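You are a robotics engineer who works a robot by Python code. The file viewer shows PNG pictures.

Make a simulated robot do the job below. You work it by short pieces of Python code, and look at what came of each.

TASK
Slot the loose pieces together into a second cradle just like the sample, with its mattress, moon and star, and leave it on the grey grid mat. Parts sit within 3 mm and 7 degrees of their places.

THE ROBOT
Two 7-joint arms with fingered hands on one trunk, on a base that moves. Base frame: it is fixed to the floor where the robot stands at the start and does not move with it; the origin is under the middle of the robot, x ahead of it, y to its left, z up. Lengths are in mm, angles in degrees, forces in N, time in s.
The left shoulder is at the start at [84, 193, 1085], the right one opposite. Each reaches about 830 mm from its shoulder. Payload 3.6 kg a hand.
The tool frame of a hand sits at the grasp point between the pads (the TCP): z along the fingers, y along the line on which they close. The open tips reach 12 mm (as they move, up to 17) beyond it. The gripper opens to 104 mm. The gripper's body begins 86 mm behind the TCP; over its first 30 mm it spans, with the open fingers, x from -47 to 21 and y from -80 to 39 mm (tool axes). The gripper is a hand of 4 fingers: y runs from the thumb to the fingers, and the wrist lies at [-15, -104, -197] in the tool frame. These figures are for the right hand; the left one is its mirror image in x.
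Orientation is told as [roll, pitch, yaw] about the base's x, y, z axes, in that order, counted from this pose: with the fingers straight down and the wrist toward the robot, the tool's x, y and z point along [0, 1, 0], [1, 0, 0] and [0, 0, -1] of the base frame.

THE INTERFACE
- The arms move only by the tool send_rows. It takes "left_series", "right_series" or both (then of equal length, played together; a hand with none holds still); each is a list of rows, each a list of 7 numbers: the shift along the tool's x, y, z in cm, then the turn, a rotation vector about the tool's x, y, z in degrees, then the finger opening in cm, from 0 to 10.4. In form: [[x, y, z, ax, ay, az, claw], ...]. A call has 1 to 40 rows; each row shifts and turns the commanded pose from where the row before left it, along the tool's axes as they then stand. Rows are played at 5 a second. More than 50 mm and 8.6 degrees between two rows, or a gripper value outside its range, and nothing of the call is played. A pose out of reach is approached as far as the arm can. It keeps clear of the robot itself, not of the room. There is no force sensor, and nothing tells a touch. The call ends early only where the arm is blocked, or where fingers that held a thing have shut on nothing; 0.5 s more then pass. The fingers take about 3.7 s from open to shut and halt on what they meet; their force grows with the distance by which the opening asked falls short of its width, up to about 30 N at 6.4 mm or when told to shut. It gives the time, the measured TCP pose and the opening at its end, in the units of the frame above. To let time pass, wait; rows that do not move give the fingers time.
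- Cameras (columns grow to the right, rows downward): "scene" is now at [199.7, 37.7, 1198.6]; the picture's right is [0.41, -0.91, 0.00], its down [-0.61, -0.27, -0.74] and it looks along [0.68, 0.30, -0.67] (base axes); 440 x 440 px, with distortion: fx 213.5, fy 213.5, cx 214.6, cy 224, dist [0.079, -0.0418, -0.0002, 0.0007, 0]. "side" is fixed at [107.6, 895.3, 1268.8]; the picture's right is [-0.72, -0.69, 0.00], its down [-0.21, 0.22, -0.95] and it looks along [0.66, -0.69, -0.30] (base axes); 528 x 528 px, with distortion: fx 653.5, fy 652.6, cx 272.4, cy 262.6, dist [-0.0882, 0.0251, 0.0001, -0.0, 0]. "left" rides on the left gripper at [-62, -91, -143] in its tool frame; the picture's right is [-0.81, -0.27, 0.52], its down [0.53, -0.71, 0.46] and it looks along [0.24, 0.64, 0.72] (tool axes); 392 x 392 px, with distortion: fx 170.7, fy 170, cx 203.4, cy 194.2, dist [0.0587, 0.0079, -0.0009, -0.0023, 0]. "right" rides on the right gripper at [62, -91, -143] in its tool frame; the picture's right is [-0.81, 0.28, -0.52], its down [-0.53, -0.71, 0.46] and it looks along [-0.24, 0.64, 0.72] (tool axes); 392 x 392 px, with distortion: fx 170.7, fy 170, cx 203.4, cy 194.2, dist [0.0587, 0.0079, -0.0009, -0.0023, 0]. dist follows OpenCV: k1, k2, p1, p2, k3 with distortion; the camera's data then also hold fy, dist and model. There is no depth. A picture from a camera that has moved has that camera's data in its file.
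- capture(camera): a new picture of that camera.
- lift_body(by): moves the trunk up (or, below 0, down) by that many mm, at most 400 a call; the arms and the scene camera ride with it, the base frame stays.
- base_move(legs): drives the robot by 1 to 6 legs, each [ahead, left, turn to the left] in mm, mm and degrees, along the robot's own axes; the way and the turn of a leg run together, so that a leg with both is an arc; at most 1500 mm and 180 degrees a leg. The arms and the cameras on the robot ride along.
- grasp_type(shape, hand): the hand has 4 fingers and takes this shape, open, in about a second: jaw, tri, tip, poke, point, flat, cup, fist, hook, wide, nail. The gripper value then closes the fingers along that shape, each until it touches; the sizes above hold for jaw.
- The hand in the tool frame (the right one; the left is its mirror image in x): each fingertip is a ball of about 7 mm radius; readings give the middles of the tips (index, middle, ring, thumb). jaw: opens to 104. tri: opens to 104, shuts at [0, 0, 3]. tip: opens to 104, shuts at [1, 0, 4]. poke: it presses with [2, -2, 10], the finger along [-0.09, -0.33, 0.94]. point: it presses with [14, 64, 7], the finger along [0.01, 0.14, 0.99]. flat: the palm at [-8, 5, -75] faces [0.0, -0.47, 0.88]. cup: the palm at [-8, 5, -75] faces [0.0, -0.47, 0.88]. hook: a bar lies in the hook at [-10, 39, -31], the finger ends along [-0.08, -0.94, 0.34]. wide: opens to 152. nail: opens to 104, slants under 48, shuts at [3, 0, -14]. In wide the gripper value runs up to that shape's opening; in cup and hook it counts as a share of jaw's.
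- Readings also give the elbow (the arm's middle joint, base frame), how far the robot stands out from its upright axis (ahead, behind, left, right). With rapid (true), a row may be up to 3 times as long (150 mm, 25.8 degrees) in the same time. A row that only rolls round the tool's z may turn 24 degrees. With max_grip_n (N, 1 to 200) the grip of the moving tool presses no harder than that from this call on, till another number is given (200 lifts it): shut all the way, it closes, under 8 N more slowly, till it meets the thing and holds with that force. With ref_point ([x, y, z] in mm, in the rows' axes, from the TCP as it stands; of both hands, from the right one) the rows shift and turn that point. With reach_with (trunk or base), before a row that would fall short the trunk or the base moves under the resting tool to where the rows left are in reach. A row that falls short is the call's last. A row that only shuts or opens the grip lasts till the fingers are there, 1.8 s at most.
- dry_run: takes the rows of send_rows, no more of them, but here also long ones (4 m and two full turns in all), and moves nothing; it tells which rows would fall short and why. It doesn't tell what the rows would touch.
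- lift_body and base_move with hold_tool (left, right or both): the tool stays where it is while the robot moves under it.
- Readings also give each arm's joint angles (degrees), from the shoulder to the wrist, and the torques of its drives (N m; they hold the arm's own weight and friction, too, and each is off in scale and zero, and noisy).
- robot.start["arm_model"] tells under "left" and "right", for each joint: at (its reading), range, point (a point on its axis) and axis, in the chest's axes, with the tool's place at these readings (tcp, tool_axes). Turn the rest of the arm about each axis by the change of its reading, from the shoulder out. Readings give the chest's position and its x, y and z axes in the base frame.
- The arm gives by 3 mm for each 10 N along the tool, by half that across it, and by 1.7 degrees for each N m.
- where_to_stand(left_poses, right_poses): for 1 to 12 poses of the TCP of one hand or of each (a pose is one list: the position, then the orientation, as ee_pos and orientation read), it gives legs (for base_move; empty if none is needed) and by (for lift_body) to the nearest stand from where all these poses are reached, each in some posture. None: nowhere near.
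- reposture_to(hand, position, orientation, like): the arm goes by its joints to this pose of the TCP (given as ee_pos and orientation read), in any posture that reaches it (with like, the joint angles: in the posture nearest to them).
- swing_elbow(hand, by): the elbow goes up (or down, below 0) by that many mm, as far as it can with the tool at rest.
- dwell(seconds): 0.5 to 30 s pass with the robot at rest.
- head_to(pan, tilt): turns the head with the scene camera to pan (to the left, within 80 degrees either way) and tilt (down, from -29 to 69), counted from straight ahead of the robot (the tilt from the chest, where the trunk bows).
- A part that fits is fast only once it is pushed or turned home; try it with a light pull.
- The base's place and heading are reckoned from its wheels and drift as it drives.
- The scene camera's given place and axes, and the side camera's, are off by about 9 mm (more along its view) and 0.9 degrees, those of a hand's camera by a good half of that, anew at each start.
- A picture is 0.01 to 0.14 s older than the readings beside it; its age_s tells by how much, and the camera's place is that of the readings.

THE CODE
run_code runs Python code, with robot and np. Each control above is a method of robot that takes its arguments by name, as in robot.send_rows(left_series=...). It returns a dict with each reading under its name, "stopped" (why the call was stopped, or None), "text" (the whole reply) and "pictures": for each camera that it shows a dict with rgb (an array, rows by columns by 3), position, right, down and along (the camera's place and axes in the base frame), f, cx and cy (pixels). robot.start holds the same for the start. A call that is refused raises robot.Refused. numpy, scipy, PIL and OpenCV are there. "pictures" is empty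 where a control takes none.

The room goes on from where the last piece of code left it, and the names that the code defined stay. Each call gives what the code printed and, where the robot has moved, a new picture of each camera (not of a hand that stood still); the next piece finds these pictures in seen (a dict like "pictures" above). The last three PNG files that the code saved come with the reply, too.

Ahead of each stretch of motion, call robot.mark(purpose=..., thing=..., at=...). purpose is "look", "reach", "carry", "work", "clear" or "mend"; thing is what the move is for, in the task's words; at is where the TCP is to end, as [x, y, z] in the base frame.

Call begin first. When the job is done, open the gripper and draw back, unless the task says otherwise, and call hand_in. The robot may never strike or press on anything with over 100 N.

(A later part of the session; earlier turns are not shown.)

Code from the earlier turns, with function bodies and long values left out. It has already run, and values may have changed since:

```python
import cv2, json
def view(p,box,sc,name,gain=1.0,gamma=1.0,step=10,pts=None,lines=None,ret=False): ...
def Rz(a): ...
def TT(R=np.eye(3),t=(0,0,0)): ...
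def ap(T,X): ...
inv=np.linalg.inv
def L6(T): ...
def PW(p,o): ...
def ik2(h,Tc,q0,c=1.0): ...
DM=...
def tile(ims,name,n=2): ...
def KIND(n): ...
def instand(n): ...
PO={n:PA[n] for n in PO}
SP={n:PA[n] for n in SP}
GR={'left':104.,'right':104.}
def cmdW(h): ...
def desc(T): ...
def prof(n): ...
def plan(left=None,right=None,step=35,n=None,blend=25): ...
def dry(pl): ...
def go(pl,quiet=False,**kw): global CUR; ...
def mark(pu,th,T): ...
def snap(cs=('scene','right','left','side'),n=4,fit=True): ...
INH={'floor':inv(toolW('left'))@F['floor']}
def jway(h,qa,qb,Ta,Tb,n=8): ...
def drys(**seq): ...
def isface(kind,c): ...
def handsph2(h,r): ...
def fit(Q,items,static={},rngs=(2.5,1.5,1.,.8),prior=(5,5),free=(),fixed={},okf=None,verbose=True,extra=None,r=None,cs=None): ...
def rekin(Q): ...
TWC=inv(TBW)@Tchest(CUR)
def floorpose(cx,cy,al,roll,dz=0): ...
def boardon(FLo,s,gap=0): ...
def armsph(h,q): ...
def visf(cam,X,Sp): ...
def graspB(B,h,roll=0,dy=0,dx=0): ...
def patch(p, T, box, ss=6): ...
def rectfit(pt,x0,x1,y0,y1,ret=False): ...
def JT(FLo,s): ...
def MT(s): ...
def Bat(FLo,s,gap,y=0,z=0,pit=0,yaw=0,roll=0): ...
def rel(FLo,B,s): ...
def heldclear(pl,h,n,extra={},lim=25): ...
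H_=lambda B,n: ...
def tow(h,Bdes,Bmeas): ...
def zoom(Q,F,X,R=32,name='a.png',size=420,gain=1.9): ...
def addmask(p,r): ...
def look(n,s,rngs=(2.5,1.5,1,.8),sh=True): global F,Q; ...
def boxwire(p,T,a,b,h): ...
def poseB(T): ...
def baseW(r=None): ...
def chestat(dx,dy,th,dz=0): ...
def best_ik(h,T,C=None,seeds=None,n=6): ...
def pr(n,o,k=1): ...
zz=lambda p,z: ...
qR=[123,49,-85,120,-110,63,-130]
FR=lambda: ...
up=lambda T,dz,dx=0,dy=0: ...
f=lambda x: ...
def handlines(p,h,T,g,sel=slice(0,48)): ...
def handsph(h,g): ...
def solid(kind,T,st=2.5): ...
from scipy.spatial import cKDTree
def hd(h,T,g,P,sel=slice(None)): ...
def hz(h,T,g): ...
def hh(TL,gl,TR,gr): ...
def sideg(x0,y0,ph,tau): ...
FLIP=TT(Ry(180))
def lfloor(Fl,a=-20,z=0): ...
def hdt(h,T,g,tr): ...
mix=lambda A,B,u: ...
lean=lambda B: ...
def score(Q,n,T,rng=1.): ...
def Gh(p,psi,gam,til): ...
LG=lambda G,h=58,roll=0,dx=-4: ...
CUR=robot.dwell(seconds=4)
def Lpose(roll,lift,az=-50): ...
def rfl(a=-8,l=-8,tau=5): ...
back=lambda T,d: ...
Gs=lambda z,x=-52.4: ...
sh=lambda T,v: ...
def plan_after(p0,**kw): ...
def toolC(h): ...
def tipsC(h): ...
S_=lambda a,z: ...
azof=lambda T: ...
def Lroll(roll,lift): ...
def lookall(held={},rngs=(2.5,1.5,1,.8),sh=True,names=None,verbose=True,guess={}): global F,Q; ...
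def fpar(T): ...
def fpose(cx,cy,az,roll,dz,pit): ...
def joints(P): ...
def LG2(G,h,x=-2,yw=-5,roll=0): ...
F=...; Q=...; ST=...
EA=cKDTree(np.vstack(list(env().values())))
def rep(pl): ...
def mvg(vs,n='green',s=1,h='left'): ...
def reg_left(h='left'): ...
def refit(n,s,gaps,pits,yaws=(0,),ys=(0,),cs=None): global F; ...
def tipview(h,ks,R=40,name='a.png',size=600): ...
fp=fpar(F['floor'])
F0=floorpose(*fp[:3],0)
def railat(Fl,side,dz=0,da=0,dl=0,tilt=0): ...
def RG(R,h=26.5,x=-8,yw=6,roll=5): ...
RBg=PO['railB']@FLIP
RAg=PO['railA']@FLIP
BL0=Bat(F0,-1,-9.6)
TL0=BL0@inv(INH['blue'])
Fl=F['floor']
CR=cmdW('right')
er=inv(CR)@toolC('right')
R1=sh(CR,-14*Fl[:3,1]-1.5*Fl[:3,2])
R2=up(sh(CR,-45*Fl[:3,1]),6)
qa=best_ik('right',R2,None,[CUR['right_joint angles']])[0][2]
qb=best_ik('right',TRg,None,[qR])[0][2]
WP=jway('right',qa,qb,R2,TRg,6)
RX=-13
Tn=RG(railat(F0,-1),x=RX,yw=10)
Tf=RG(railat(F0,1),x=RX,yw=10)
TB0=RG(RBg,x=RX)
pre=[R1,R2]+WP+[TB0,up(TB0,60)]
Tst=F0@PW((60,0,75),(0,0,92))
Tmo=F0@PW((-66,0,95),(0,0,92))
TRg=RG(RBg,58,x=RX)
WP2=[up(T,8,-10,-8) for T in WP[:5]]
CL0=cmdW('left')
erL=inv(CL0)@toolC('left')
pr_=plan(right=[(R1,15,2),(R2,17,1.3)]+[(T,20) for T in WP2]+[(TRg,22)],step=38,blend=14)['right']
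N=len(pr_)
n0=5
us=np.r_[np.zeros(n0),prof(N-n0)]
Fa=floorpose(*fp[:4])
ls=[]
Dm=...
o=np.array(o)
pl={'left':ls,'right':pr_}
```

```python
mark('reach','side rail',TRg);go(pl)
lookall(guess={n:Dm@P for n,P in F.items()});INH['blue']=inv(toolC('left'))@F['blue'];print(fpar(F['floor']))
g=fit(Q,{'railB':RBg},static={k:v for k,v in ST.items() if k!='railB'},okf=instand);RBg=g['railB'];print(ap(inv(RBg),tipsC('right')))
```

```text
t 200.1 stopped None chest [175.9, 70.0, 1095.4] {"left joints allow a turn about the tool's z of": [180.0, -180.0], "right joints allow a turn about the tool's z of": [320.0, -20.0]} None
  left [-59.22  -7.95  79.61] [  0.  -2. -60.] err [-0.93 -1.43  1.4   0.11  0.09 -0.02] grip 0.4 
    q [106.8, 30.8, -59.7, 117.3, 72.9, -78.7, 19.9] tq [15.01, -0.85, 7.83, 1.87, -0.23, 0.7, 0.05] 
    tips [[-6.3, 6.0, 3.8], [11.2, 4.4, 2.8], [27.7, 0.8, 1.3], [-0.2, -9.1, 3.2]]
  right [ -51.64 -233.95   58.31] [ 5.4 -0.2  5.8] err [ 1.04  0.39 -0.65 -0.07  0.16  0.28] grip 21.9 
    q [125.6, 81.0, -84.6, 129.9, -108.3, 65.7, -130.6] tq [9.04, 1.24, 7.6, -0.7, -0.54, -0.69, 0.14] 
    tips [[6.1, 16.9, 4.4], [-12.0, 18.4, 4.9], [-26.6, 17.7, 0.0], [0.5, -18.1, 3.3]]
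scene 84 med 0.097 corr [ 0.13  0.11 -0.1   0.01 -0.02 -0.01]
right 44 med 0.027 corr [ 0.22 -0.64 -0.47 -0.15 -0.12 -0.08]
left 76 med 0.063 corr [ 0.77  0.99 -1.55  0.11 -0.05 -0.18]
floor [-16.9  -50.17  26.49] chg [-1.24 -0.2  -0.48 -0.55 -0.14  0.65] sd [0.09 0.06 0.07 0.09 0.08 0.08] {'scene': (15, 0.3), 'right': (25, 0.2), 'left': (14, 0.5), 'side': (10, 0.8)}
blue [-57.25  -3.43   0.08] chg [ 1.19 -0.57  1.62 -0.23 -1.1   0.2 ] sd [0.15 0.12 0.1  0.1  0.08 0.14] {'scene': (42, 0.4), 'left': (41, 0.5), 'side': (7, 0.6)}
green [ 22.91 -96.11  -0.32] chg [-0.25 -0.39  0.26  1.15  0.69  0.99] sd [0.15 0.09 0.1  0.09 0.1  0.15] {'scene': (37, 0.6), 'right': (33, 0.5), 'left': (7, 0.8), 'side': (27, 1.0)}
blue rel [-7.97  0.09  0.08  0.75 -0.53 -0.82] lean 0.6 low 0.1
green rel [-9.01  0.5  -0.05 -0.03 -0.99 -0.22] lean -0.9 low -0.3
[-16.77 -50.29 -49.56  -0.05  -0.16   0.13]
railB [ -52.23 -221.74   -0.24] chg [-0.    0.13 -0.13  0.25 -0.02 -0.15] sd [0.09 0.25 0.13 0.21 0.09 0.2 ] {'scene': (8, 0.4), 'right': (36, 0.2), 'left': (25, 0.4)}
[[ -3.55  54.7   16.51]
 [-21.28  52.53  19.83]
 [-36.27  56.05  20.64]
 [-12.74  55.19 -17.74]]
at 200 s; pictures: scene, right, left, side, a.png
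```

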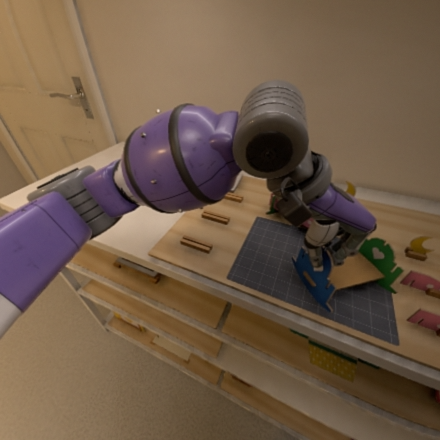

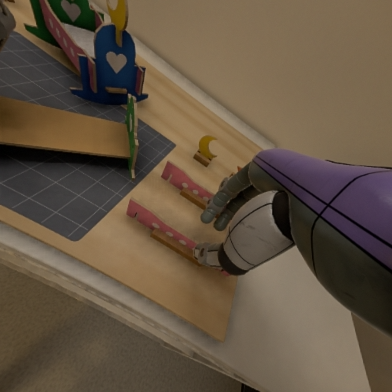

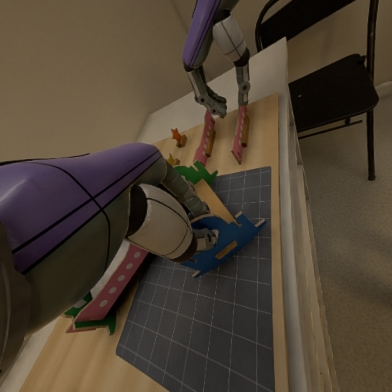

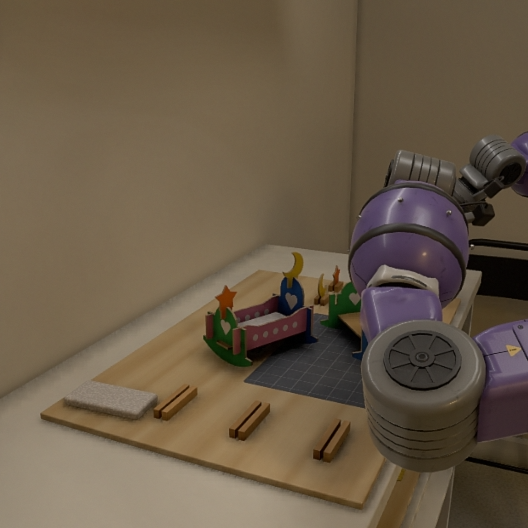

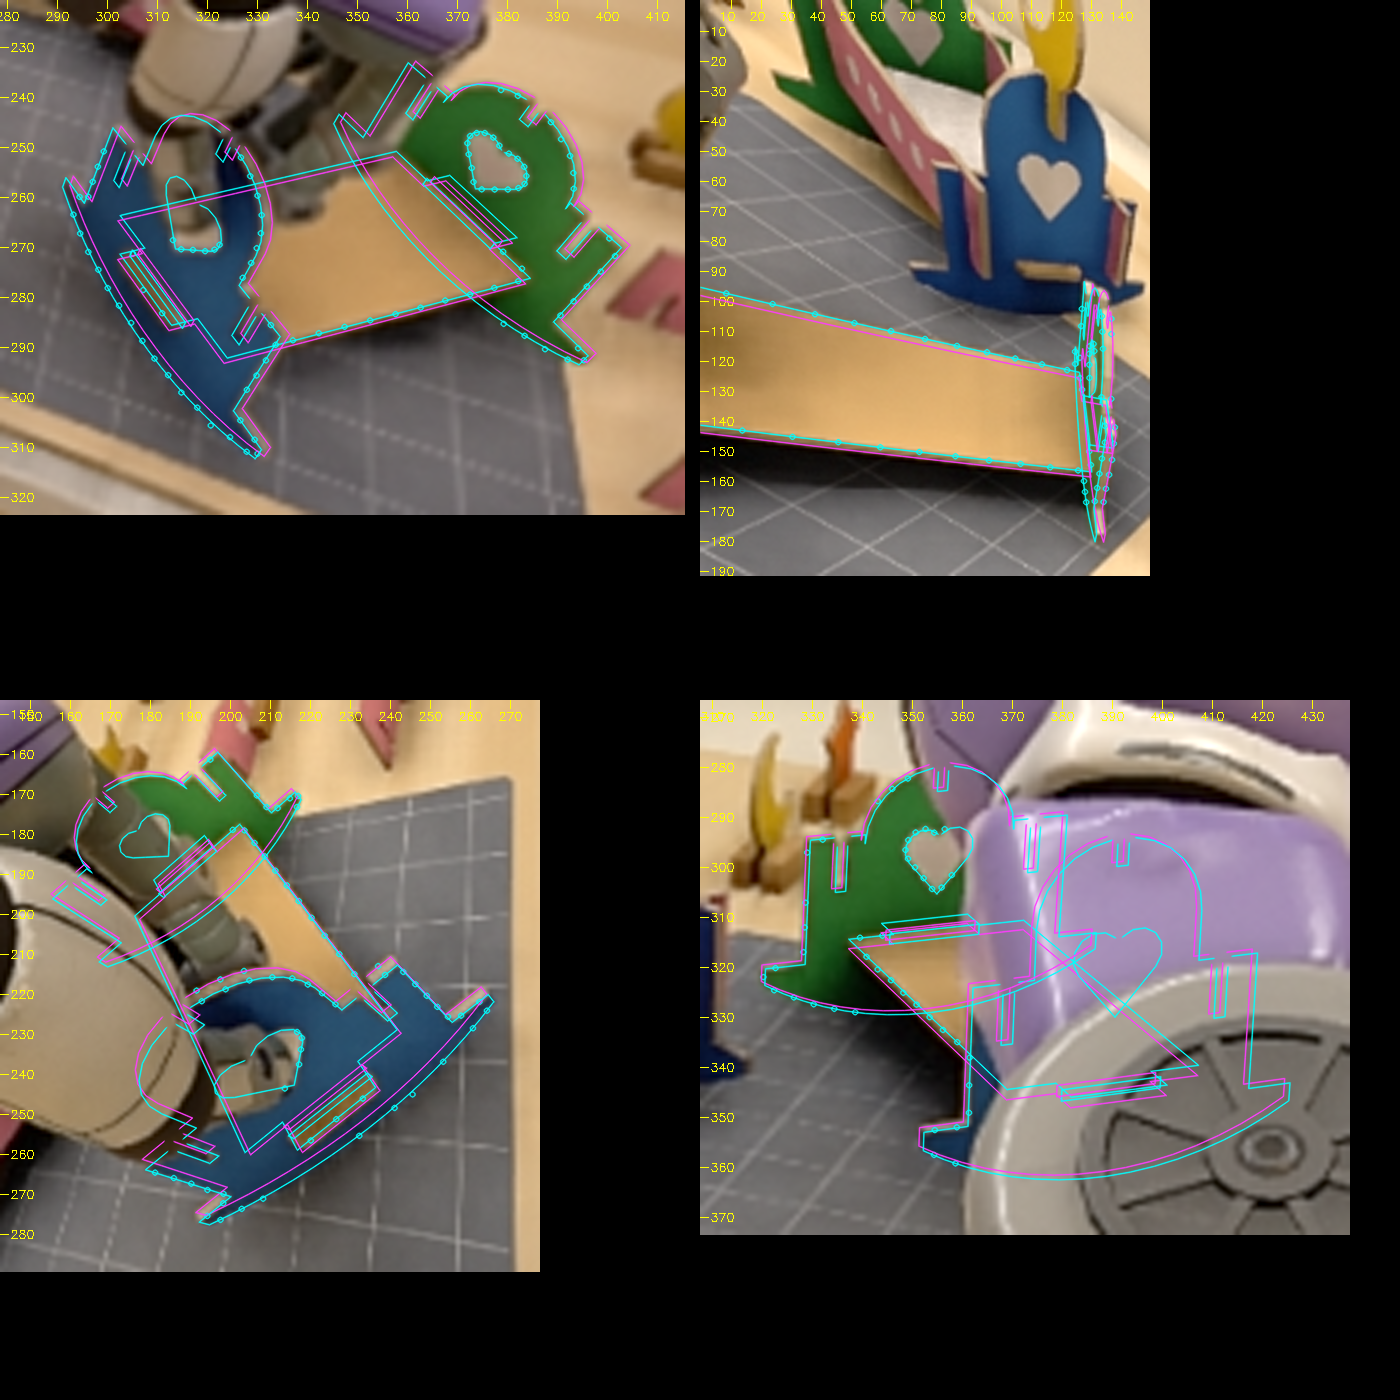

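```python
import inspect
Q=snap()
tile([cv2.resize(view(Q[k],(0,0,600,600),2,'',1.4,.8,step=0,ret=True),(780,780)) for k in Q],'a.png')
print(desc(toolC('right')),desc(cmdW('right')));print(ap(inv(RBg),tipsC('right')).round(1))
Tg=tow('right',RG(RBg,x=RX),toolC('right'));print(desc(Tg),desc(RG(RBg,x=RX)),GR)
```

```text
scene 84 med 0.106 corr [ 0.1   0.03 -0.11  0.   -0.02 -0.01]
right 44 med 0.028 corr [ 0.22 -0.65 -0.48 -0.15 -0.12 -0.09]
left 76 med 0.062 corr [ 0.77  0.99 -1.54  0.11 -0.04 -0.18]
[ -51.91 -233.71   58.81] [5.39 0.01 5.86] [ -51.92 -234.96   57.57] [ 5.24 -0.16  6.08]
[[ -3.7  55.3  16.4]
 [-21.4  53.1  19.7]
 [-36.4  56.7  20.5]
 [-12.9  55.8 -17.9]]
[ -51.87 -236.01   25.  ] [ 4.96 -0.06  6.28] [ -51.87 -234.75   26.24] [5.11 0.1  6.06] {'left': 1.0, 'right': np.float64(21.999999999999947)}
at 200 s; pictures: a.png
```

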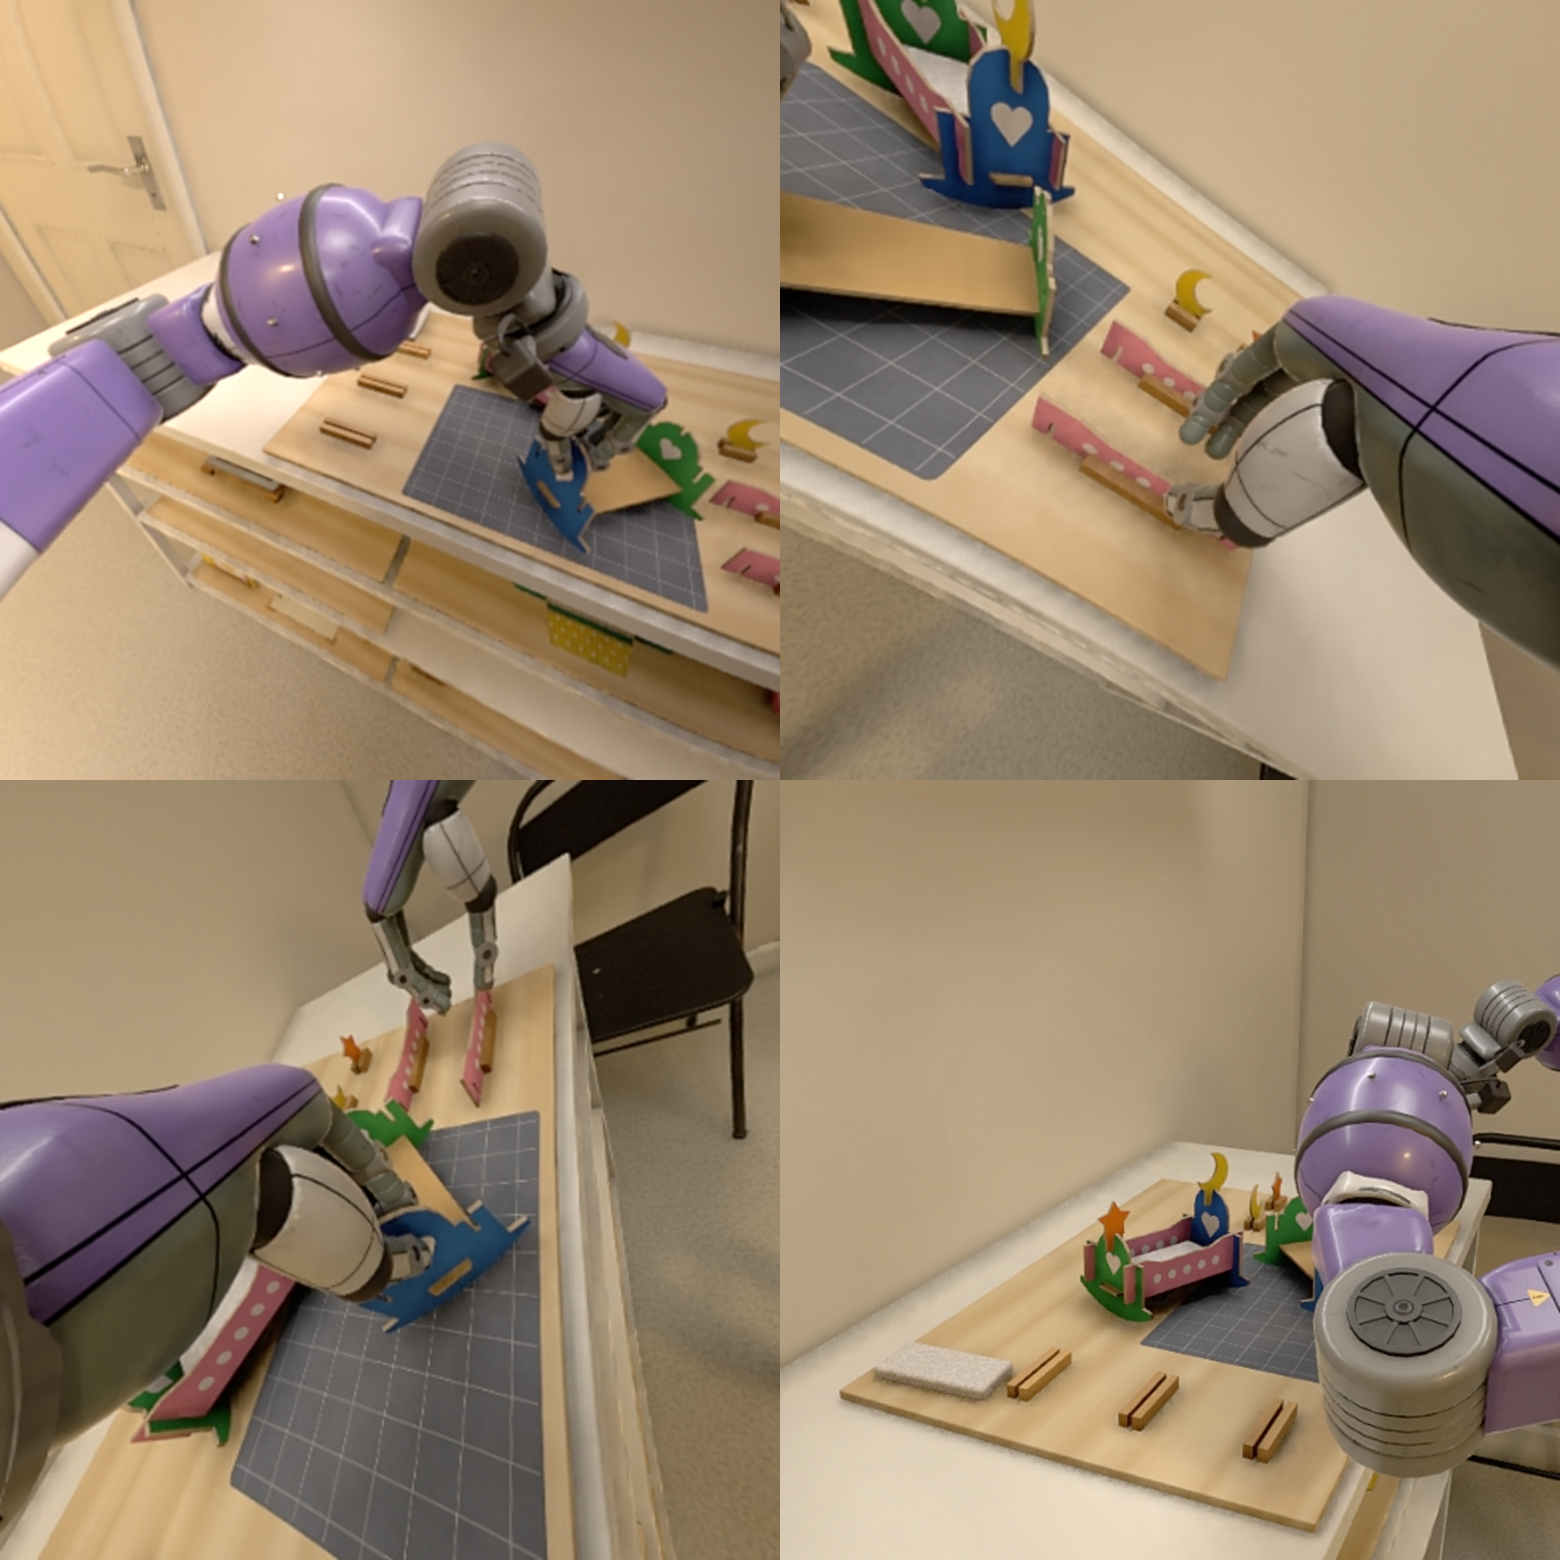

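```python
mark('reach','pink side rail',Tg)
pl=plan(right=[(Tg,14)],step=14);pl['right']+=[(Tg,14)]+[(Tg,1.0)]*3
d=dry(pl)
if 'every row' in d['text']:
    go(pl,max_grip_n=8);Q=snap();print(ap(inv(RBg),tipsC('right')).round(1));tipview('right',['right','left'],R=70,size=700)
```

```text
8 rows: every row is in reach
right fingertips at the last pose, as now bent (base frame): [[655.0, -21.0, 889.0], [663.0, -36.0, 888.0], [670.0, -51.0, 890.0], [626.0, -42.0, 890.0]]
t 202.8 stopped None chest [175.9, 70.0, 1095.4] {"right joints allow a turn about the tool's z of": [320.0, -20.0]} None
  right [ -51.88 -235.24   25.01] [ 5.  -0.3  6.3] err [ 0.76  0.07  0.06 -0.24  0.04 -0.04] grip 2.7 
    q [121.1, 81.4, -86.8, 130.4, -114.0, 61.4, -129.4] tq [9.26, 1.57, 7.94, -0.66, -0.46, -0.59, 0.08] 
    tips [[6.8, 6.4, 3.6], [-11.0, 6.0, 3.3], [-28.2, 3.5, 1.4], [0.4, -7.8, 2.6]]
scene 84 med 0.103 corr [ 0.13  0.19 -0.2   0.02 -0.03 -0.01]
right 33 med 0.04 corr [-0.49 -0.13 -0.63 -0.06 -0.07  0.06]
left 76 med 0.061 corr [ 0.77  0.96 -1.58  0.12 -0.04 -0.18]
[[ -5.1  22.4   5.1]
 [-22.8  21.2   6.7]
 [-40.2  21.6   6.1]
 [-13.   22.8  -8.3]]
at 203 s; pictures: scene, right, side, a.png
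```

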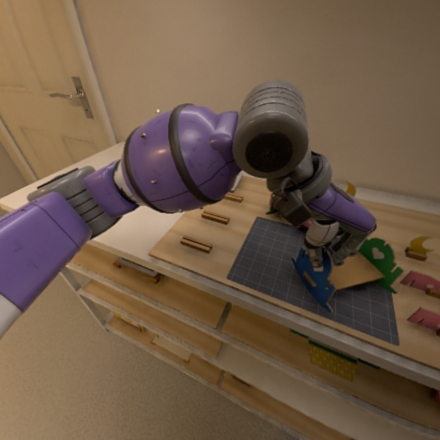

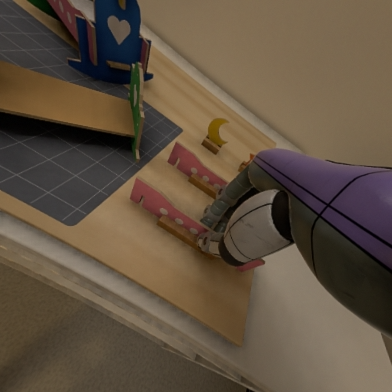

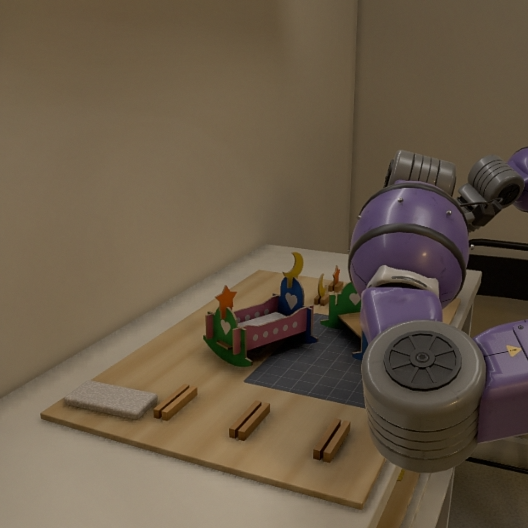

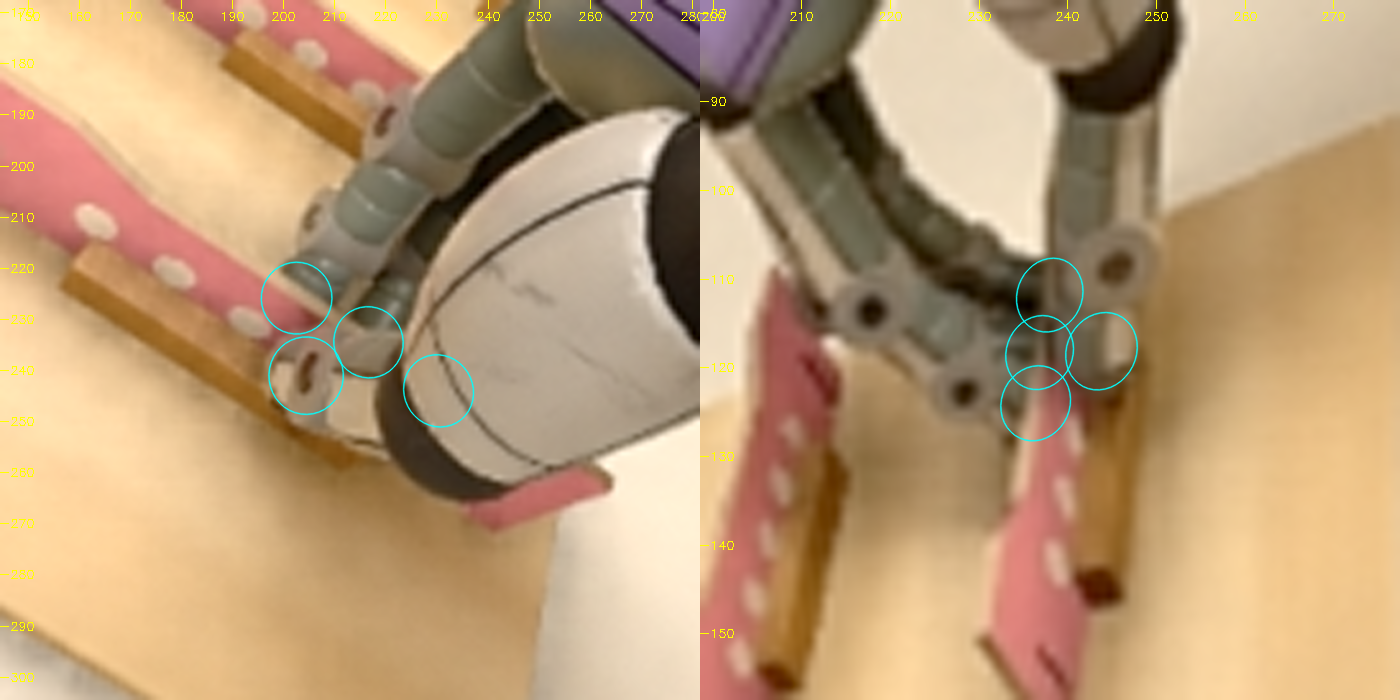

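```python
INH['railB']=inv(toolC('right'))@RBg
C0=cmdW('right');T1=up(C0,28);T2=up(C0,68,-4,22)@TT(Rz(-6))
mark('carry','pink side rail',H_(railat(F['floor'],-1),'railB'))
pl=plan(right=[(T1,None,1.6),(T2,None)],step=16,blend=12);d=dry(pl)
if 'every row' in d['text']:
    go(pl);PO.pop('railB');ST={**SP,**PO};lookall(held={'blue':'left','railB':'right'},rngs=(4,2.5,1.5,1,.8),names=['railB']);print(azof(F['railB']),lean(F['railB']),F['railB'][2,0])
```

```text
9 rows: every row is in reach
right fingertips at the last pose, as now bent (base frame): [[633.0, -6.0, 957.0], [642.0, -21.0, 957.0], [649.0, -37.0, 957.0], [624.0, -19.0, 959.0]]
t 204.9 stopped None chest [175.3, 71.2, 1097.3] {"right joints allow a turn about the tool's z of": [320.0, -20.0]} None
  right [ -55.03 -213.86   93.01] [ 4.9 -0.4 11.8] err [-0.04  0.85 -0.01  0.14 -0.03  0.48] grip 2.2 
    q [129.4, 78.3, -81.9, 129.7, -101.7, 68.8, -135.4] tq [10.39, -0.1, 7.76, -1.33, -0.41, -0.54, 0.13] 
    tips [[6.8, 6.4, 3.6], [-10.5, 4.8, 2.4], [-26.9, 2.0, 1.7], [0.4, -7.8, 2.6]]
scene 84 med 0.096 corr [-0.22  0.18 -0.05  0.02  0.01 -0.03]
right 33 med 0.027 corr [-0.69 -0.38  0.03 -0.09 -0.09 -0.07]
left 75 med 0.067 corr [ 0.72  1.04 -1.52  0.11 -0.04 -0.18]
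floor [-16.92 -50.43  26.43] chg [ 0.19 -0.18 -0.06 -0.04 -0.02  0.12] sd [0.06 0.06 0.07 0.13 0.08 0.08] {'scene': (14, 0.3), 'right': (29, 0.5), 'left': (14, 0.5), 'side': (10, 0.6)}
blue [-57.69  -3.71  -0.09] chg [ 0.19 -0.35 -0.11 -0.18  0.23  0.03] sd [0.11 0.09 0.07 0.06 0.06 0.09] {'scene': (41, 0.7), 'right': (34, 0.3), 'left': (43, 0.5), 'side': (9, 0.7)}
green [ 22.67 -96.16  -0.38] chg [ 0.21 -0.05  0.11 -0.13 -0.15  0.07] sd [0.16 0.09 0.27 0.23 0.18 0.16] {'scene': (37, 1.0), 'right': (19, 0.8), 'left': (9, 0.4), 'side': (27, 0.5)}
railB [ -58.25 -200.     68.14] chg [ 0.51  0.89 -2.04  3.97 -2.79  0.14] sd [0.08 0.17 0.11 0.13 0.07 0.12] {'scene': (6, 0.5), 'right': (45, 0.6), 'left': (36, 0.5)}
blue slip [ 0.21 -0.22 -0.08 -0.06  0.21  0.09]
railB slip [ 0.36  1.6  -2.14  4.08 -2.78  0.1 ]
blue rel [-7.75  0.2  -0.    0.9  -0.66 -0.74] lean 0.8 low -0.1
green rel [-9.25  0.38 -0.06 -0.07 -0.84 -0.49] lean -0.7 low -0.4
92.8659365477597 -4.0 -0.00047925918534400306
at 205 s; pictures: scene, right, side, a.png
```

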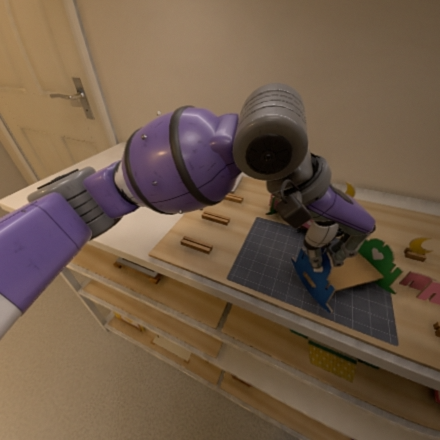

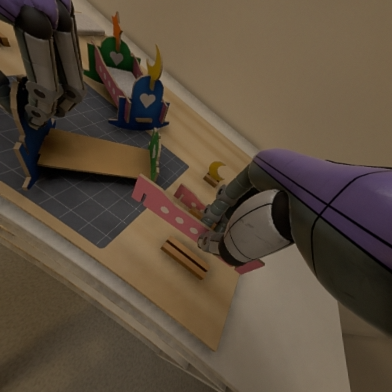

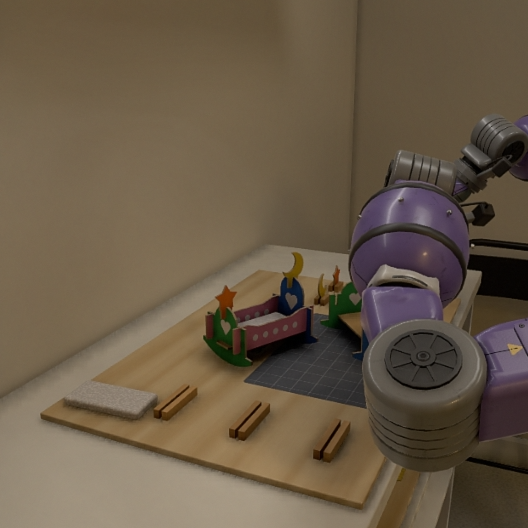

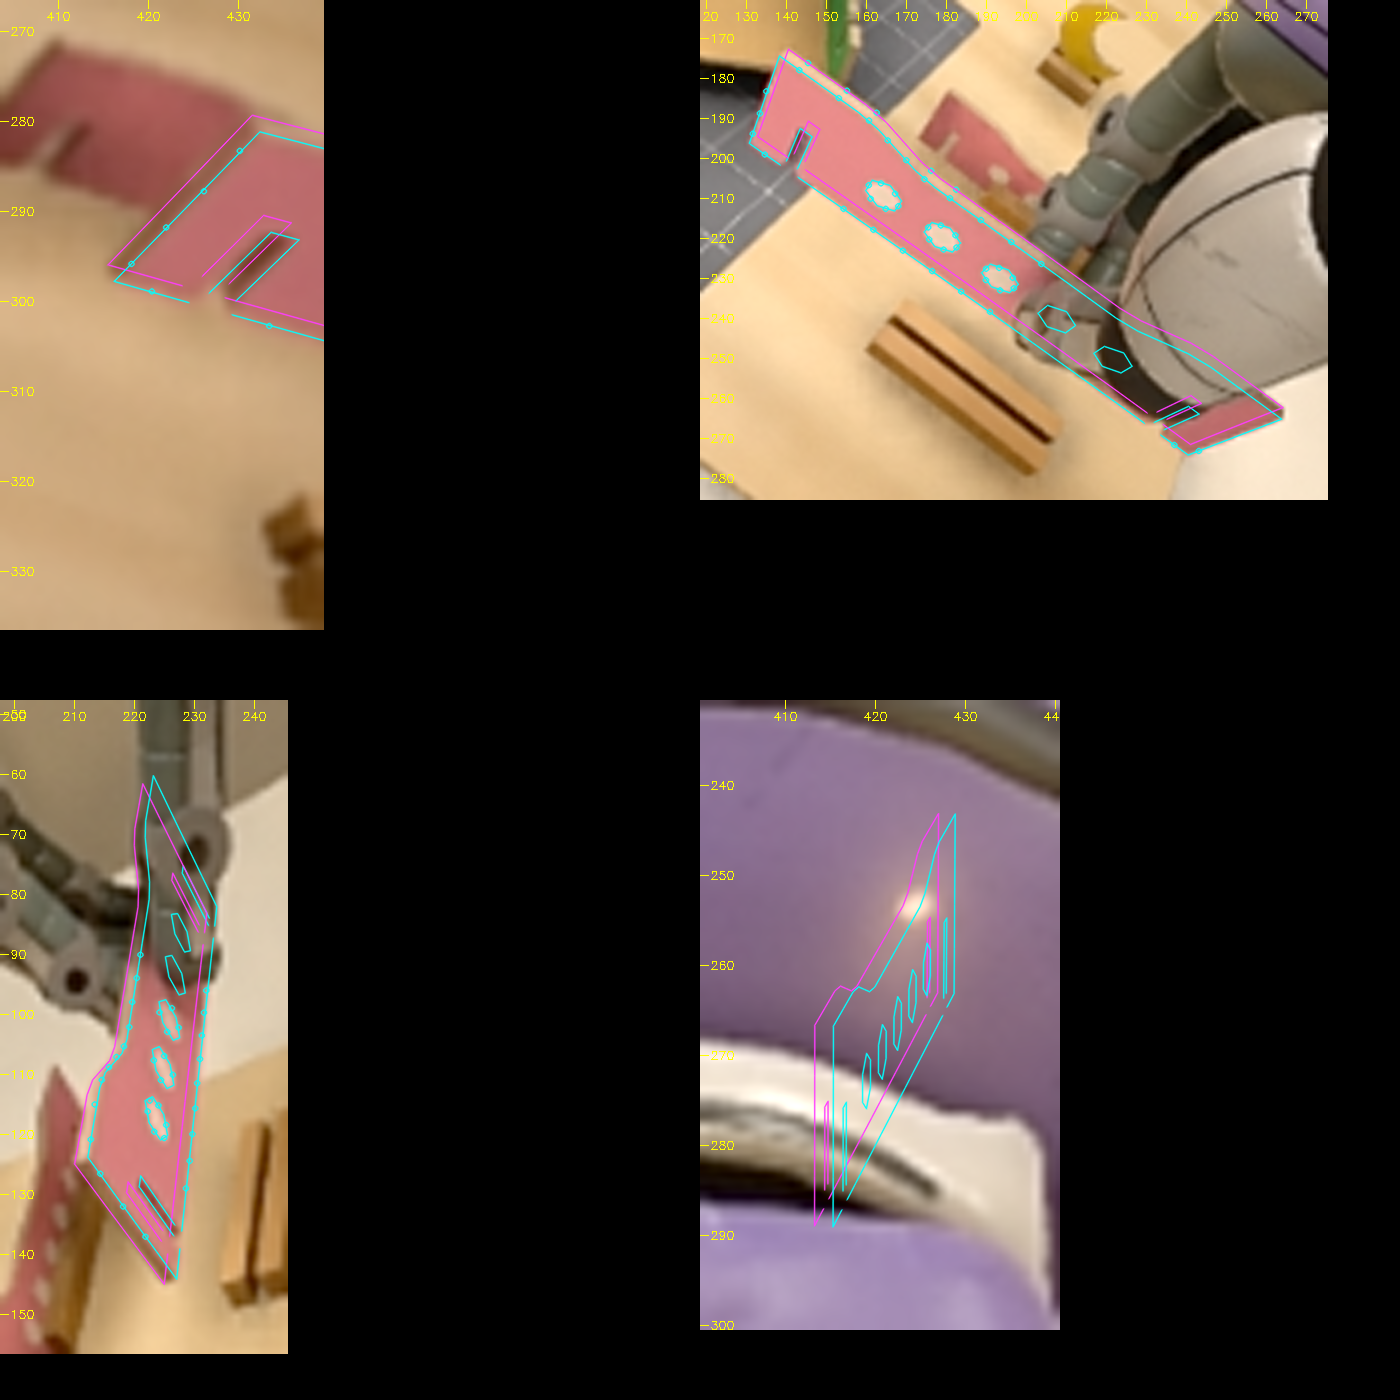

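```python
def slotpt(n,side,z):
    c=[ap(F[n],[(s*32.15,z,0)])[0] for s in(-1,1)];return c[int(np.argmax([side*ap(inv(F['floor']),[p])[0][1] for p in c]))]
def railrep(n,side):
    I=inv(F[n])
    for b in('green','blue'): print(b,'slot mouth in rail frame',ap(I,[slotpt(b,side,62.07)])[0].round(2),'slot bottom',ap(I,[slotpt(b,side,44.07)])[0].round(2))
    print('rail lean',lean(F[n]),'tilt',round(float(np.degrees(np.arcsin(F[n][2,0]))),2),'az',round(azof(F[n]),1),'floor',fpar(F['floor']))
def railslot(side,dz=0,da=0,dl=0,tilt=0,ln=0):
    # rail frame from the measured slots; pivot for tilt: green slot
    g=slotpt('green',side,44.07);b=slotpt('blue',side,44.07);u=(slotpt('green',side,62)+slotpt('blue',side,62)-g-b);x=(b-g)/np.linalg.norm(b-g);u-=x*(u@x);u/=np.linalg.norm(u)
    return TT(np.c_[x,u,np.cross(x,u)],g)@TT(t=(da,dz-17.73,dl))@TT(Rz(tilt))@TT(t=(59.8,0,0))
for s in(-1,1): print(s,[np.linalg.norm(slotpt('green',s,z)-slotpt('blue',s,z)).round(2) for z in(26,44,62)])
fr=np.vstack([solid(KIND(n),F[n],2.5) for n in('green','blue','floor')]);TF=cKDTree(fr)
def chk(pl,n,TF=TF,every=1):
    for T,g in pl['right'][::every]:
        T=toolC('right')@inv(cmdW('right'))@T;R=T@INH[n];c=solid('rail',R,2.5)
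        print(R[:3,3].round(0),round(azof(R)),'rail-frame',round(TF.query(c)[0].min(),1),'rail-lhand',hd('left',toolC('left'),2,c),'hand-frame',hdt('right',T,2,TF),'hh',hh(toolC('left'),2,T,2),'samp',hdt('right',T,2,EA))
R1=railslot(-1,42,-14,-14);R2=railslot(-1,40,0.5)
print(desc(H_(R2,'railB')),L6(inv(railat(F['floor'],-1,40))@R2))
pl=plan(right=[(tow('right',R1,F['railB']),None),(tow('right',R2,F['railB']),None,2)],step=25,blend=20);dry(pl);chk(pl,'railB')
drys(right=[tow('right',railslot(-1,z),F['railB']) for z in(40,20,0,-3)])
```

```text
-1 [np.float64(121.95), np.float64(121.48), np.float64(121.01)]
1 [np.float64(121.68), np.float64(121.21), np.float64(120.74)]
[-32.12 -80.17  90.2 ] [ 4.75 -3.95 49.68] [0.58 0.26 0.43 0.48 0.14 0.25]
13 rows: every row is in reach
right fingertips at the last pose, as now bent (base frame): [[607.0, 127.0, 956.0], [622.0, 120.0, 955.0], [636.0, 111.0, 956.0], [607.0, 111.0, 956.0]]
[ -58. -197.   68.] 94 rail-frame 52.6 rail-lhand (74.6, 6) hand-frame 78.6 hh (140.1, (6, 6)) samp 49.8
[ -57. -190.   68.] 96 rail-frame 53.8 rail-lhand (67.8, 6) hand-frame 71.2 hh (131.7, (6, 6)) samp 48.3
[ -55. -178.   68.] 100 rail-frame 54.0 rail-lhand (57.5, 6) hand-frame 60.0 hh (118.3, (6, 6)) samp 46.1
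[ -53. -165.   68.] 105 rail-frame 52.2 rail-lhand (47.2, 6) hand-frame 48.9 hh (103.8, (6, 6)) samp 45.1
[ -51. -152.   68.] 109 rail-frame 48.2 rail-lhand (38.2, 6) hand-frame 39.8 hh (89.6, (6, 6)) samp 44.1
[ -49. -139.   68.] 114 rail-frame 42.1 rail-lhand (31.0, 6) hand-frame 33.3 hh (75.8, (6, 6)) samp 44.1
[ -47. -126.   68.] 118 rail-frame 33.3 rail-lhand (26.2, 6) hand-frame 26.5 hh (62.6, (6, 6)) samp 44.7
[ -45. -113.   68.] 123 rail-frame 23.3 rail-lhand (23.3, 6) hand-frame 20.5 hh (50.1, (6, 5)) samp 48.2
[ -43. -101.   68.] 127 rail-frame 13.6 rail-lhand (19.4, 6) hand-frame 18.5 hh (38.6, (6, 5)) samp 54.4
[-41. -88.  68.] 130 rail-frame 5.9 rail-lhand (13.4, 5) hand-frame 12.4 hh (27.1, (18, 5)) samp 61.7
[-40. -79.  67.] 131 rail-frame 5.1 rail-lhand (7.8, 5) hand-frame 11.3 hh (18.4, (18, 5)) samp 68.0
[-40. -73.  66.] 131 rail-frame 4.9 rail-lhand (4.2, 4) hand-frame 12.8 hh (13.7, (18, 5)) samp 71.9
[-40. -71.  66.] 131 rail-frame 4.5 rail-lhand (2.9, 4) hand-frame 13.6 hh (12.3, (18, 5)) samp 72.1
    every row is in reach
at 205 s; pictures: scene, side
```

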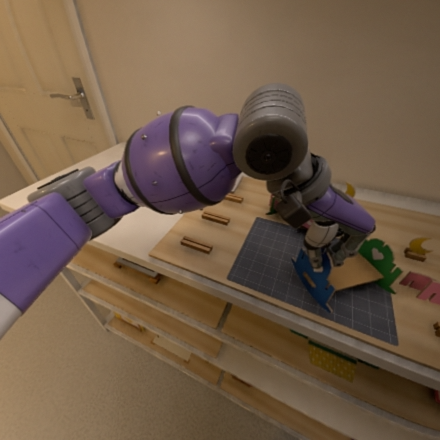

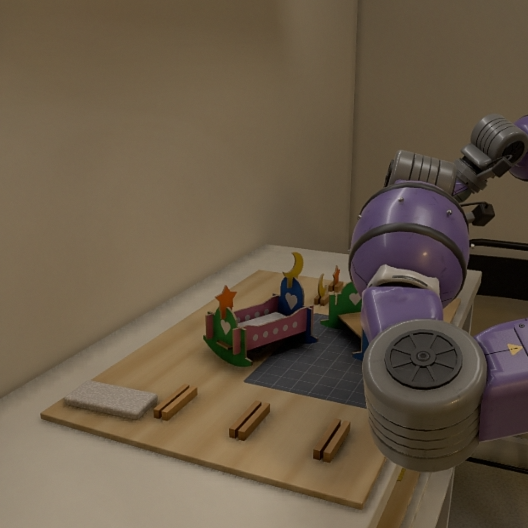

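```python
R2=railslot(-1,41,0.5,-1.2)
pl=plan(right=[(tow('right',R1,F['railB']),None),(tow('right',R2,F['railB']),None,2)],step=25,blend=20);d=dry(pl)
if 'every row' in d['text']:
    go(pl);lookall(held={'blue':'left','railB':'right'});railrep('railB',-1)
```

```text
13 rows: every row is in reach
right fingertips at the last pose, as now bent (base frame): [[606.0, 126.0, 957.0], [621.0, 118.0, 956.0], [635.0, 110.0, 957.0], [606.0, 110.0, 957.0]]
t 208.0 stopped None chest [176.0, 70.3, 1092.6] {"right joints allow a turn about the tool's z of": [350.0, 0.0]} None
  right [-31.73 -81.87  93.01] [ 4.9 -4.1 49.9] err [-0.59  1.01 -0.8   0.03  0.16  0.2 ] grip 2.4 
    q [129.0, 58.4, -84.0, 117.5, -85.8, 56.7, -167.8] tq [12.42, 0.76, 8.9, -0.88, -0.11, -0.71, 0.04] 
    tips [[6.8, 6.4, 3.6], [-10.9, 5.4, 1.9], [-28.1, 1.5, -0.4], [0.4, -7.8, 2.6]]
scene 82 med 0.113 corr [-0.4  -0.25 -0.69  0.06  0.02 -0.06]
right 37 med 0.023 corr [-0.2  -0.79 -0.55  0.08  0.13 -0.16]
left 76 med 0.063 corr [ 0.58  0.87 -1.66  0.12 -0.06 -0.17]
floor [-17.   -50.57  26.24] chg [ 0.06 -0.15 -0.19 -0.5  -0.09 -0.05] sd [0.09 0.09 0.09 0.25 0.1  0.13] {'scene': (13, 0.3), 'right': (16, 0.3), 'left': (6, 0.2), 'side': (10, 0.5)}
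blue [-57.21  -3.68  -0.3 ] chg [-0.34 -0.04 -0.18  0.17 -0.1  -0.16] sd [0.14 0.12 0.08 0.09 0.07 0.14] {'scene': (37, 0.5), 'right': (12, 0.7), 'left': (38, 0.6), 'side': (7, 0.9)}
green [ 22.72 -96.68  -0.43] chg [ 0.3  -0.06 -0.43 -0.19 -0.39  0.27] sd [0.21 0.12 0.29 0.24 0.29 0.21] {'scene': (10, 0.6), 'right': (11, 0.5), 'left': (8, 0.5), 'side': (27, 0.7)}
railB [-40.37 -71.43  67.1 ] chg [-0.12 -3.14  0.69  0.57 -1.31 -0.88] sd [0.1  0.23 0.14 0.13 0.13 0.2 ] {'scene': (33, 0.5), 'right': (42, 0.4), 'left': (12, 0.5)}
blue slip [-0.36 -0.07 -0.19  0.22 -0.1  -0.17]
railB slip [ 0.01 -2.88  0.65  0.59 -1.3  -0.96]
blue rel [-7.85 -0.22  0.08  0.28 -0.44 -0.81] lean 0.5 low -0.3
green rel [-8.79  0.42 -0.01  0.16 -0.55 -0.83] lean -0.5 low -0.4
green slot mouth in rail frame [-59.08  -5.81   0.69] slot bottom [-59.08 -23.81   0.84]
blue slot mouth in rail frame [62.43 -4.35 -0.93] slot bottom [ 62.74 -22.34  -0.92]
rail lean -0.8 tilt -0.52 az 129.7 floor [-17.16 -50.74 -49.49   0.49  -0.41   0.02]
at 208 s; pictures: scene, right, side, a.png
```

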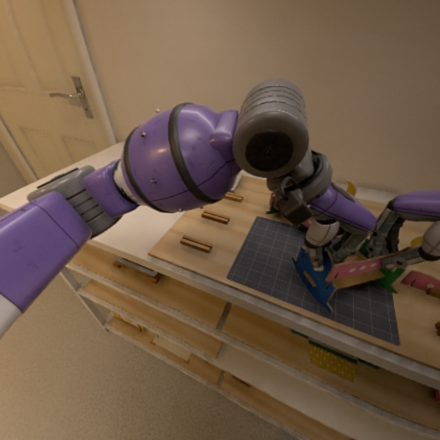

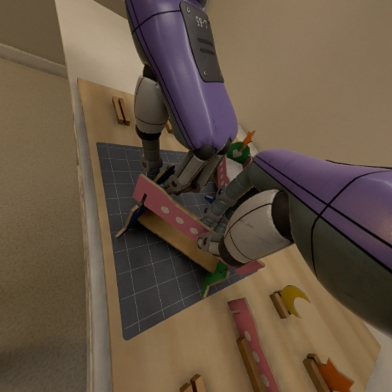

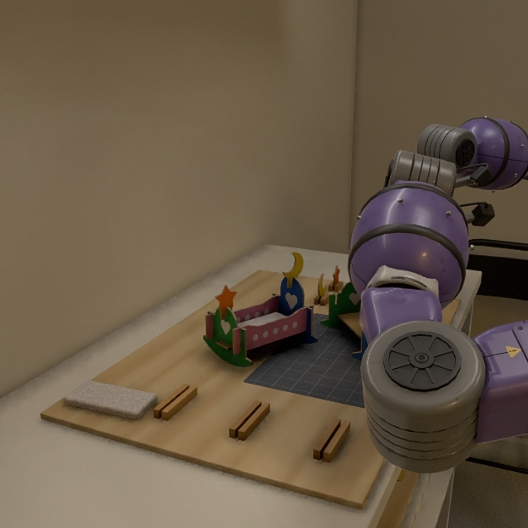

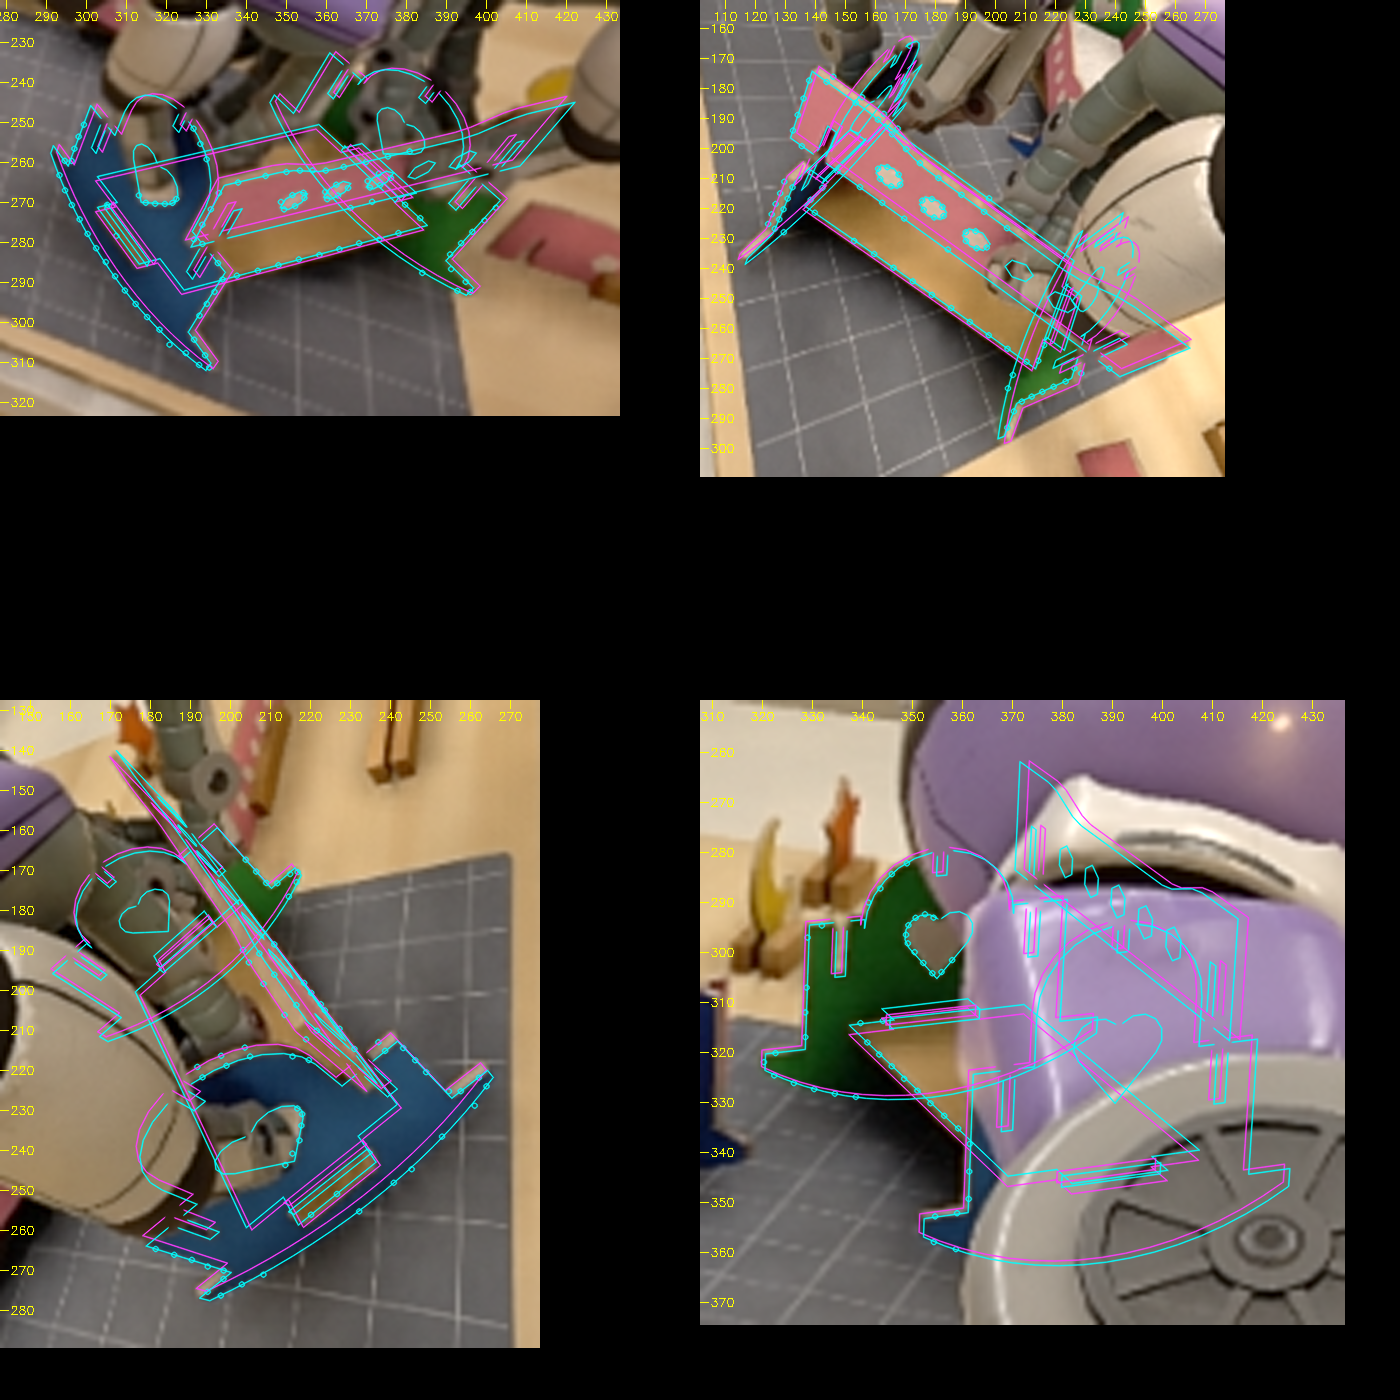

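```python
q3={k:Q[k] for k in('scene','right','left')}
zoom(q3,{n:F[n] for n in('blue','railB')},slotpt('blue',-1,62),R=20,name='a.png',size=500)
zoom(q3,{n:F[n] for n in('green','railB')},slotpt('green',-1,62),R=20,name='b.png',size=500)
print(ap(inv(F['railB']),tipsC('right')).round(1))
print([j['range'] for j in robot.start['arm_model']['right']['joints']] if 'joints' in robot.start['arm_model']['right'] else robot.start['arm_model']['right'])
```

```text
[[ -5.4  24.2   5.3]
 [-23.   24.2   7.4]
 [-40.8  24.6   6.6]
 [-14.3  23.3  -7.6]]
{'at': [149.13, 21.14, -62.75, 109.84, -92.64, 115.16, -94.44], 'range': [[-66.0, 170.0], [-23.0, 147.0], [-147.0, 147.0], [2.0, 144.0], [-164.0, 164.0], [-115.0, 115.0], [-172.0, 172.0]], 'point': [[20.0, -124.6, 0.0], [20.0, -192.6, 0.0], [64.8, -226.4, 74.9], [162.6, -280.9, 264.7], [138.7, -199.5, 310.8], [64.8, -22.7, 351.6], [116.7, -22.7, 333.2]], 'axis': [[0.0, -1.0, 0.0], [0.8584, 0.0, -0.513], [0.4785, -0.3606, 0.8006], [-0.8478, -0.427, 0.3144], [-0.3774, 0.9024, 0.208], [-0.3331, 0.0773, -0.9397], [0.9425, 0.0, -0.3341]], 'slides': [False, False, False, False, False, False, False], 'tcp': [260.7, -7.7, 244.7], 'tool_axes': [[-0.0001, 1.0, -0.0001], [0.8341, 0.0001, 0.5516], [0.5516, -0.0001, -0.8341]]}
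at 208 s; pictures: a.png, b.png
```

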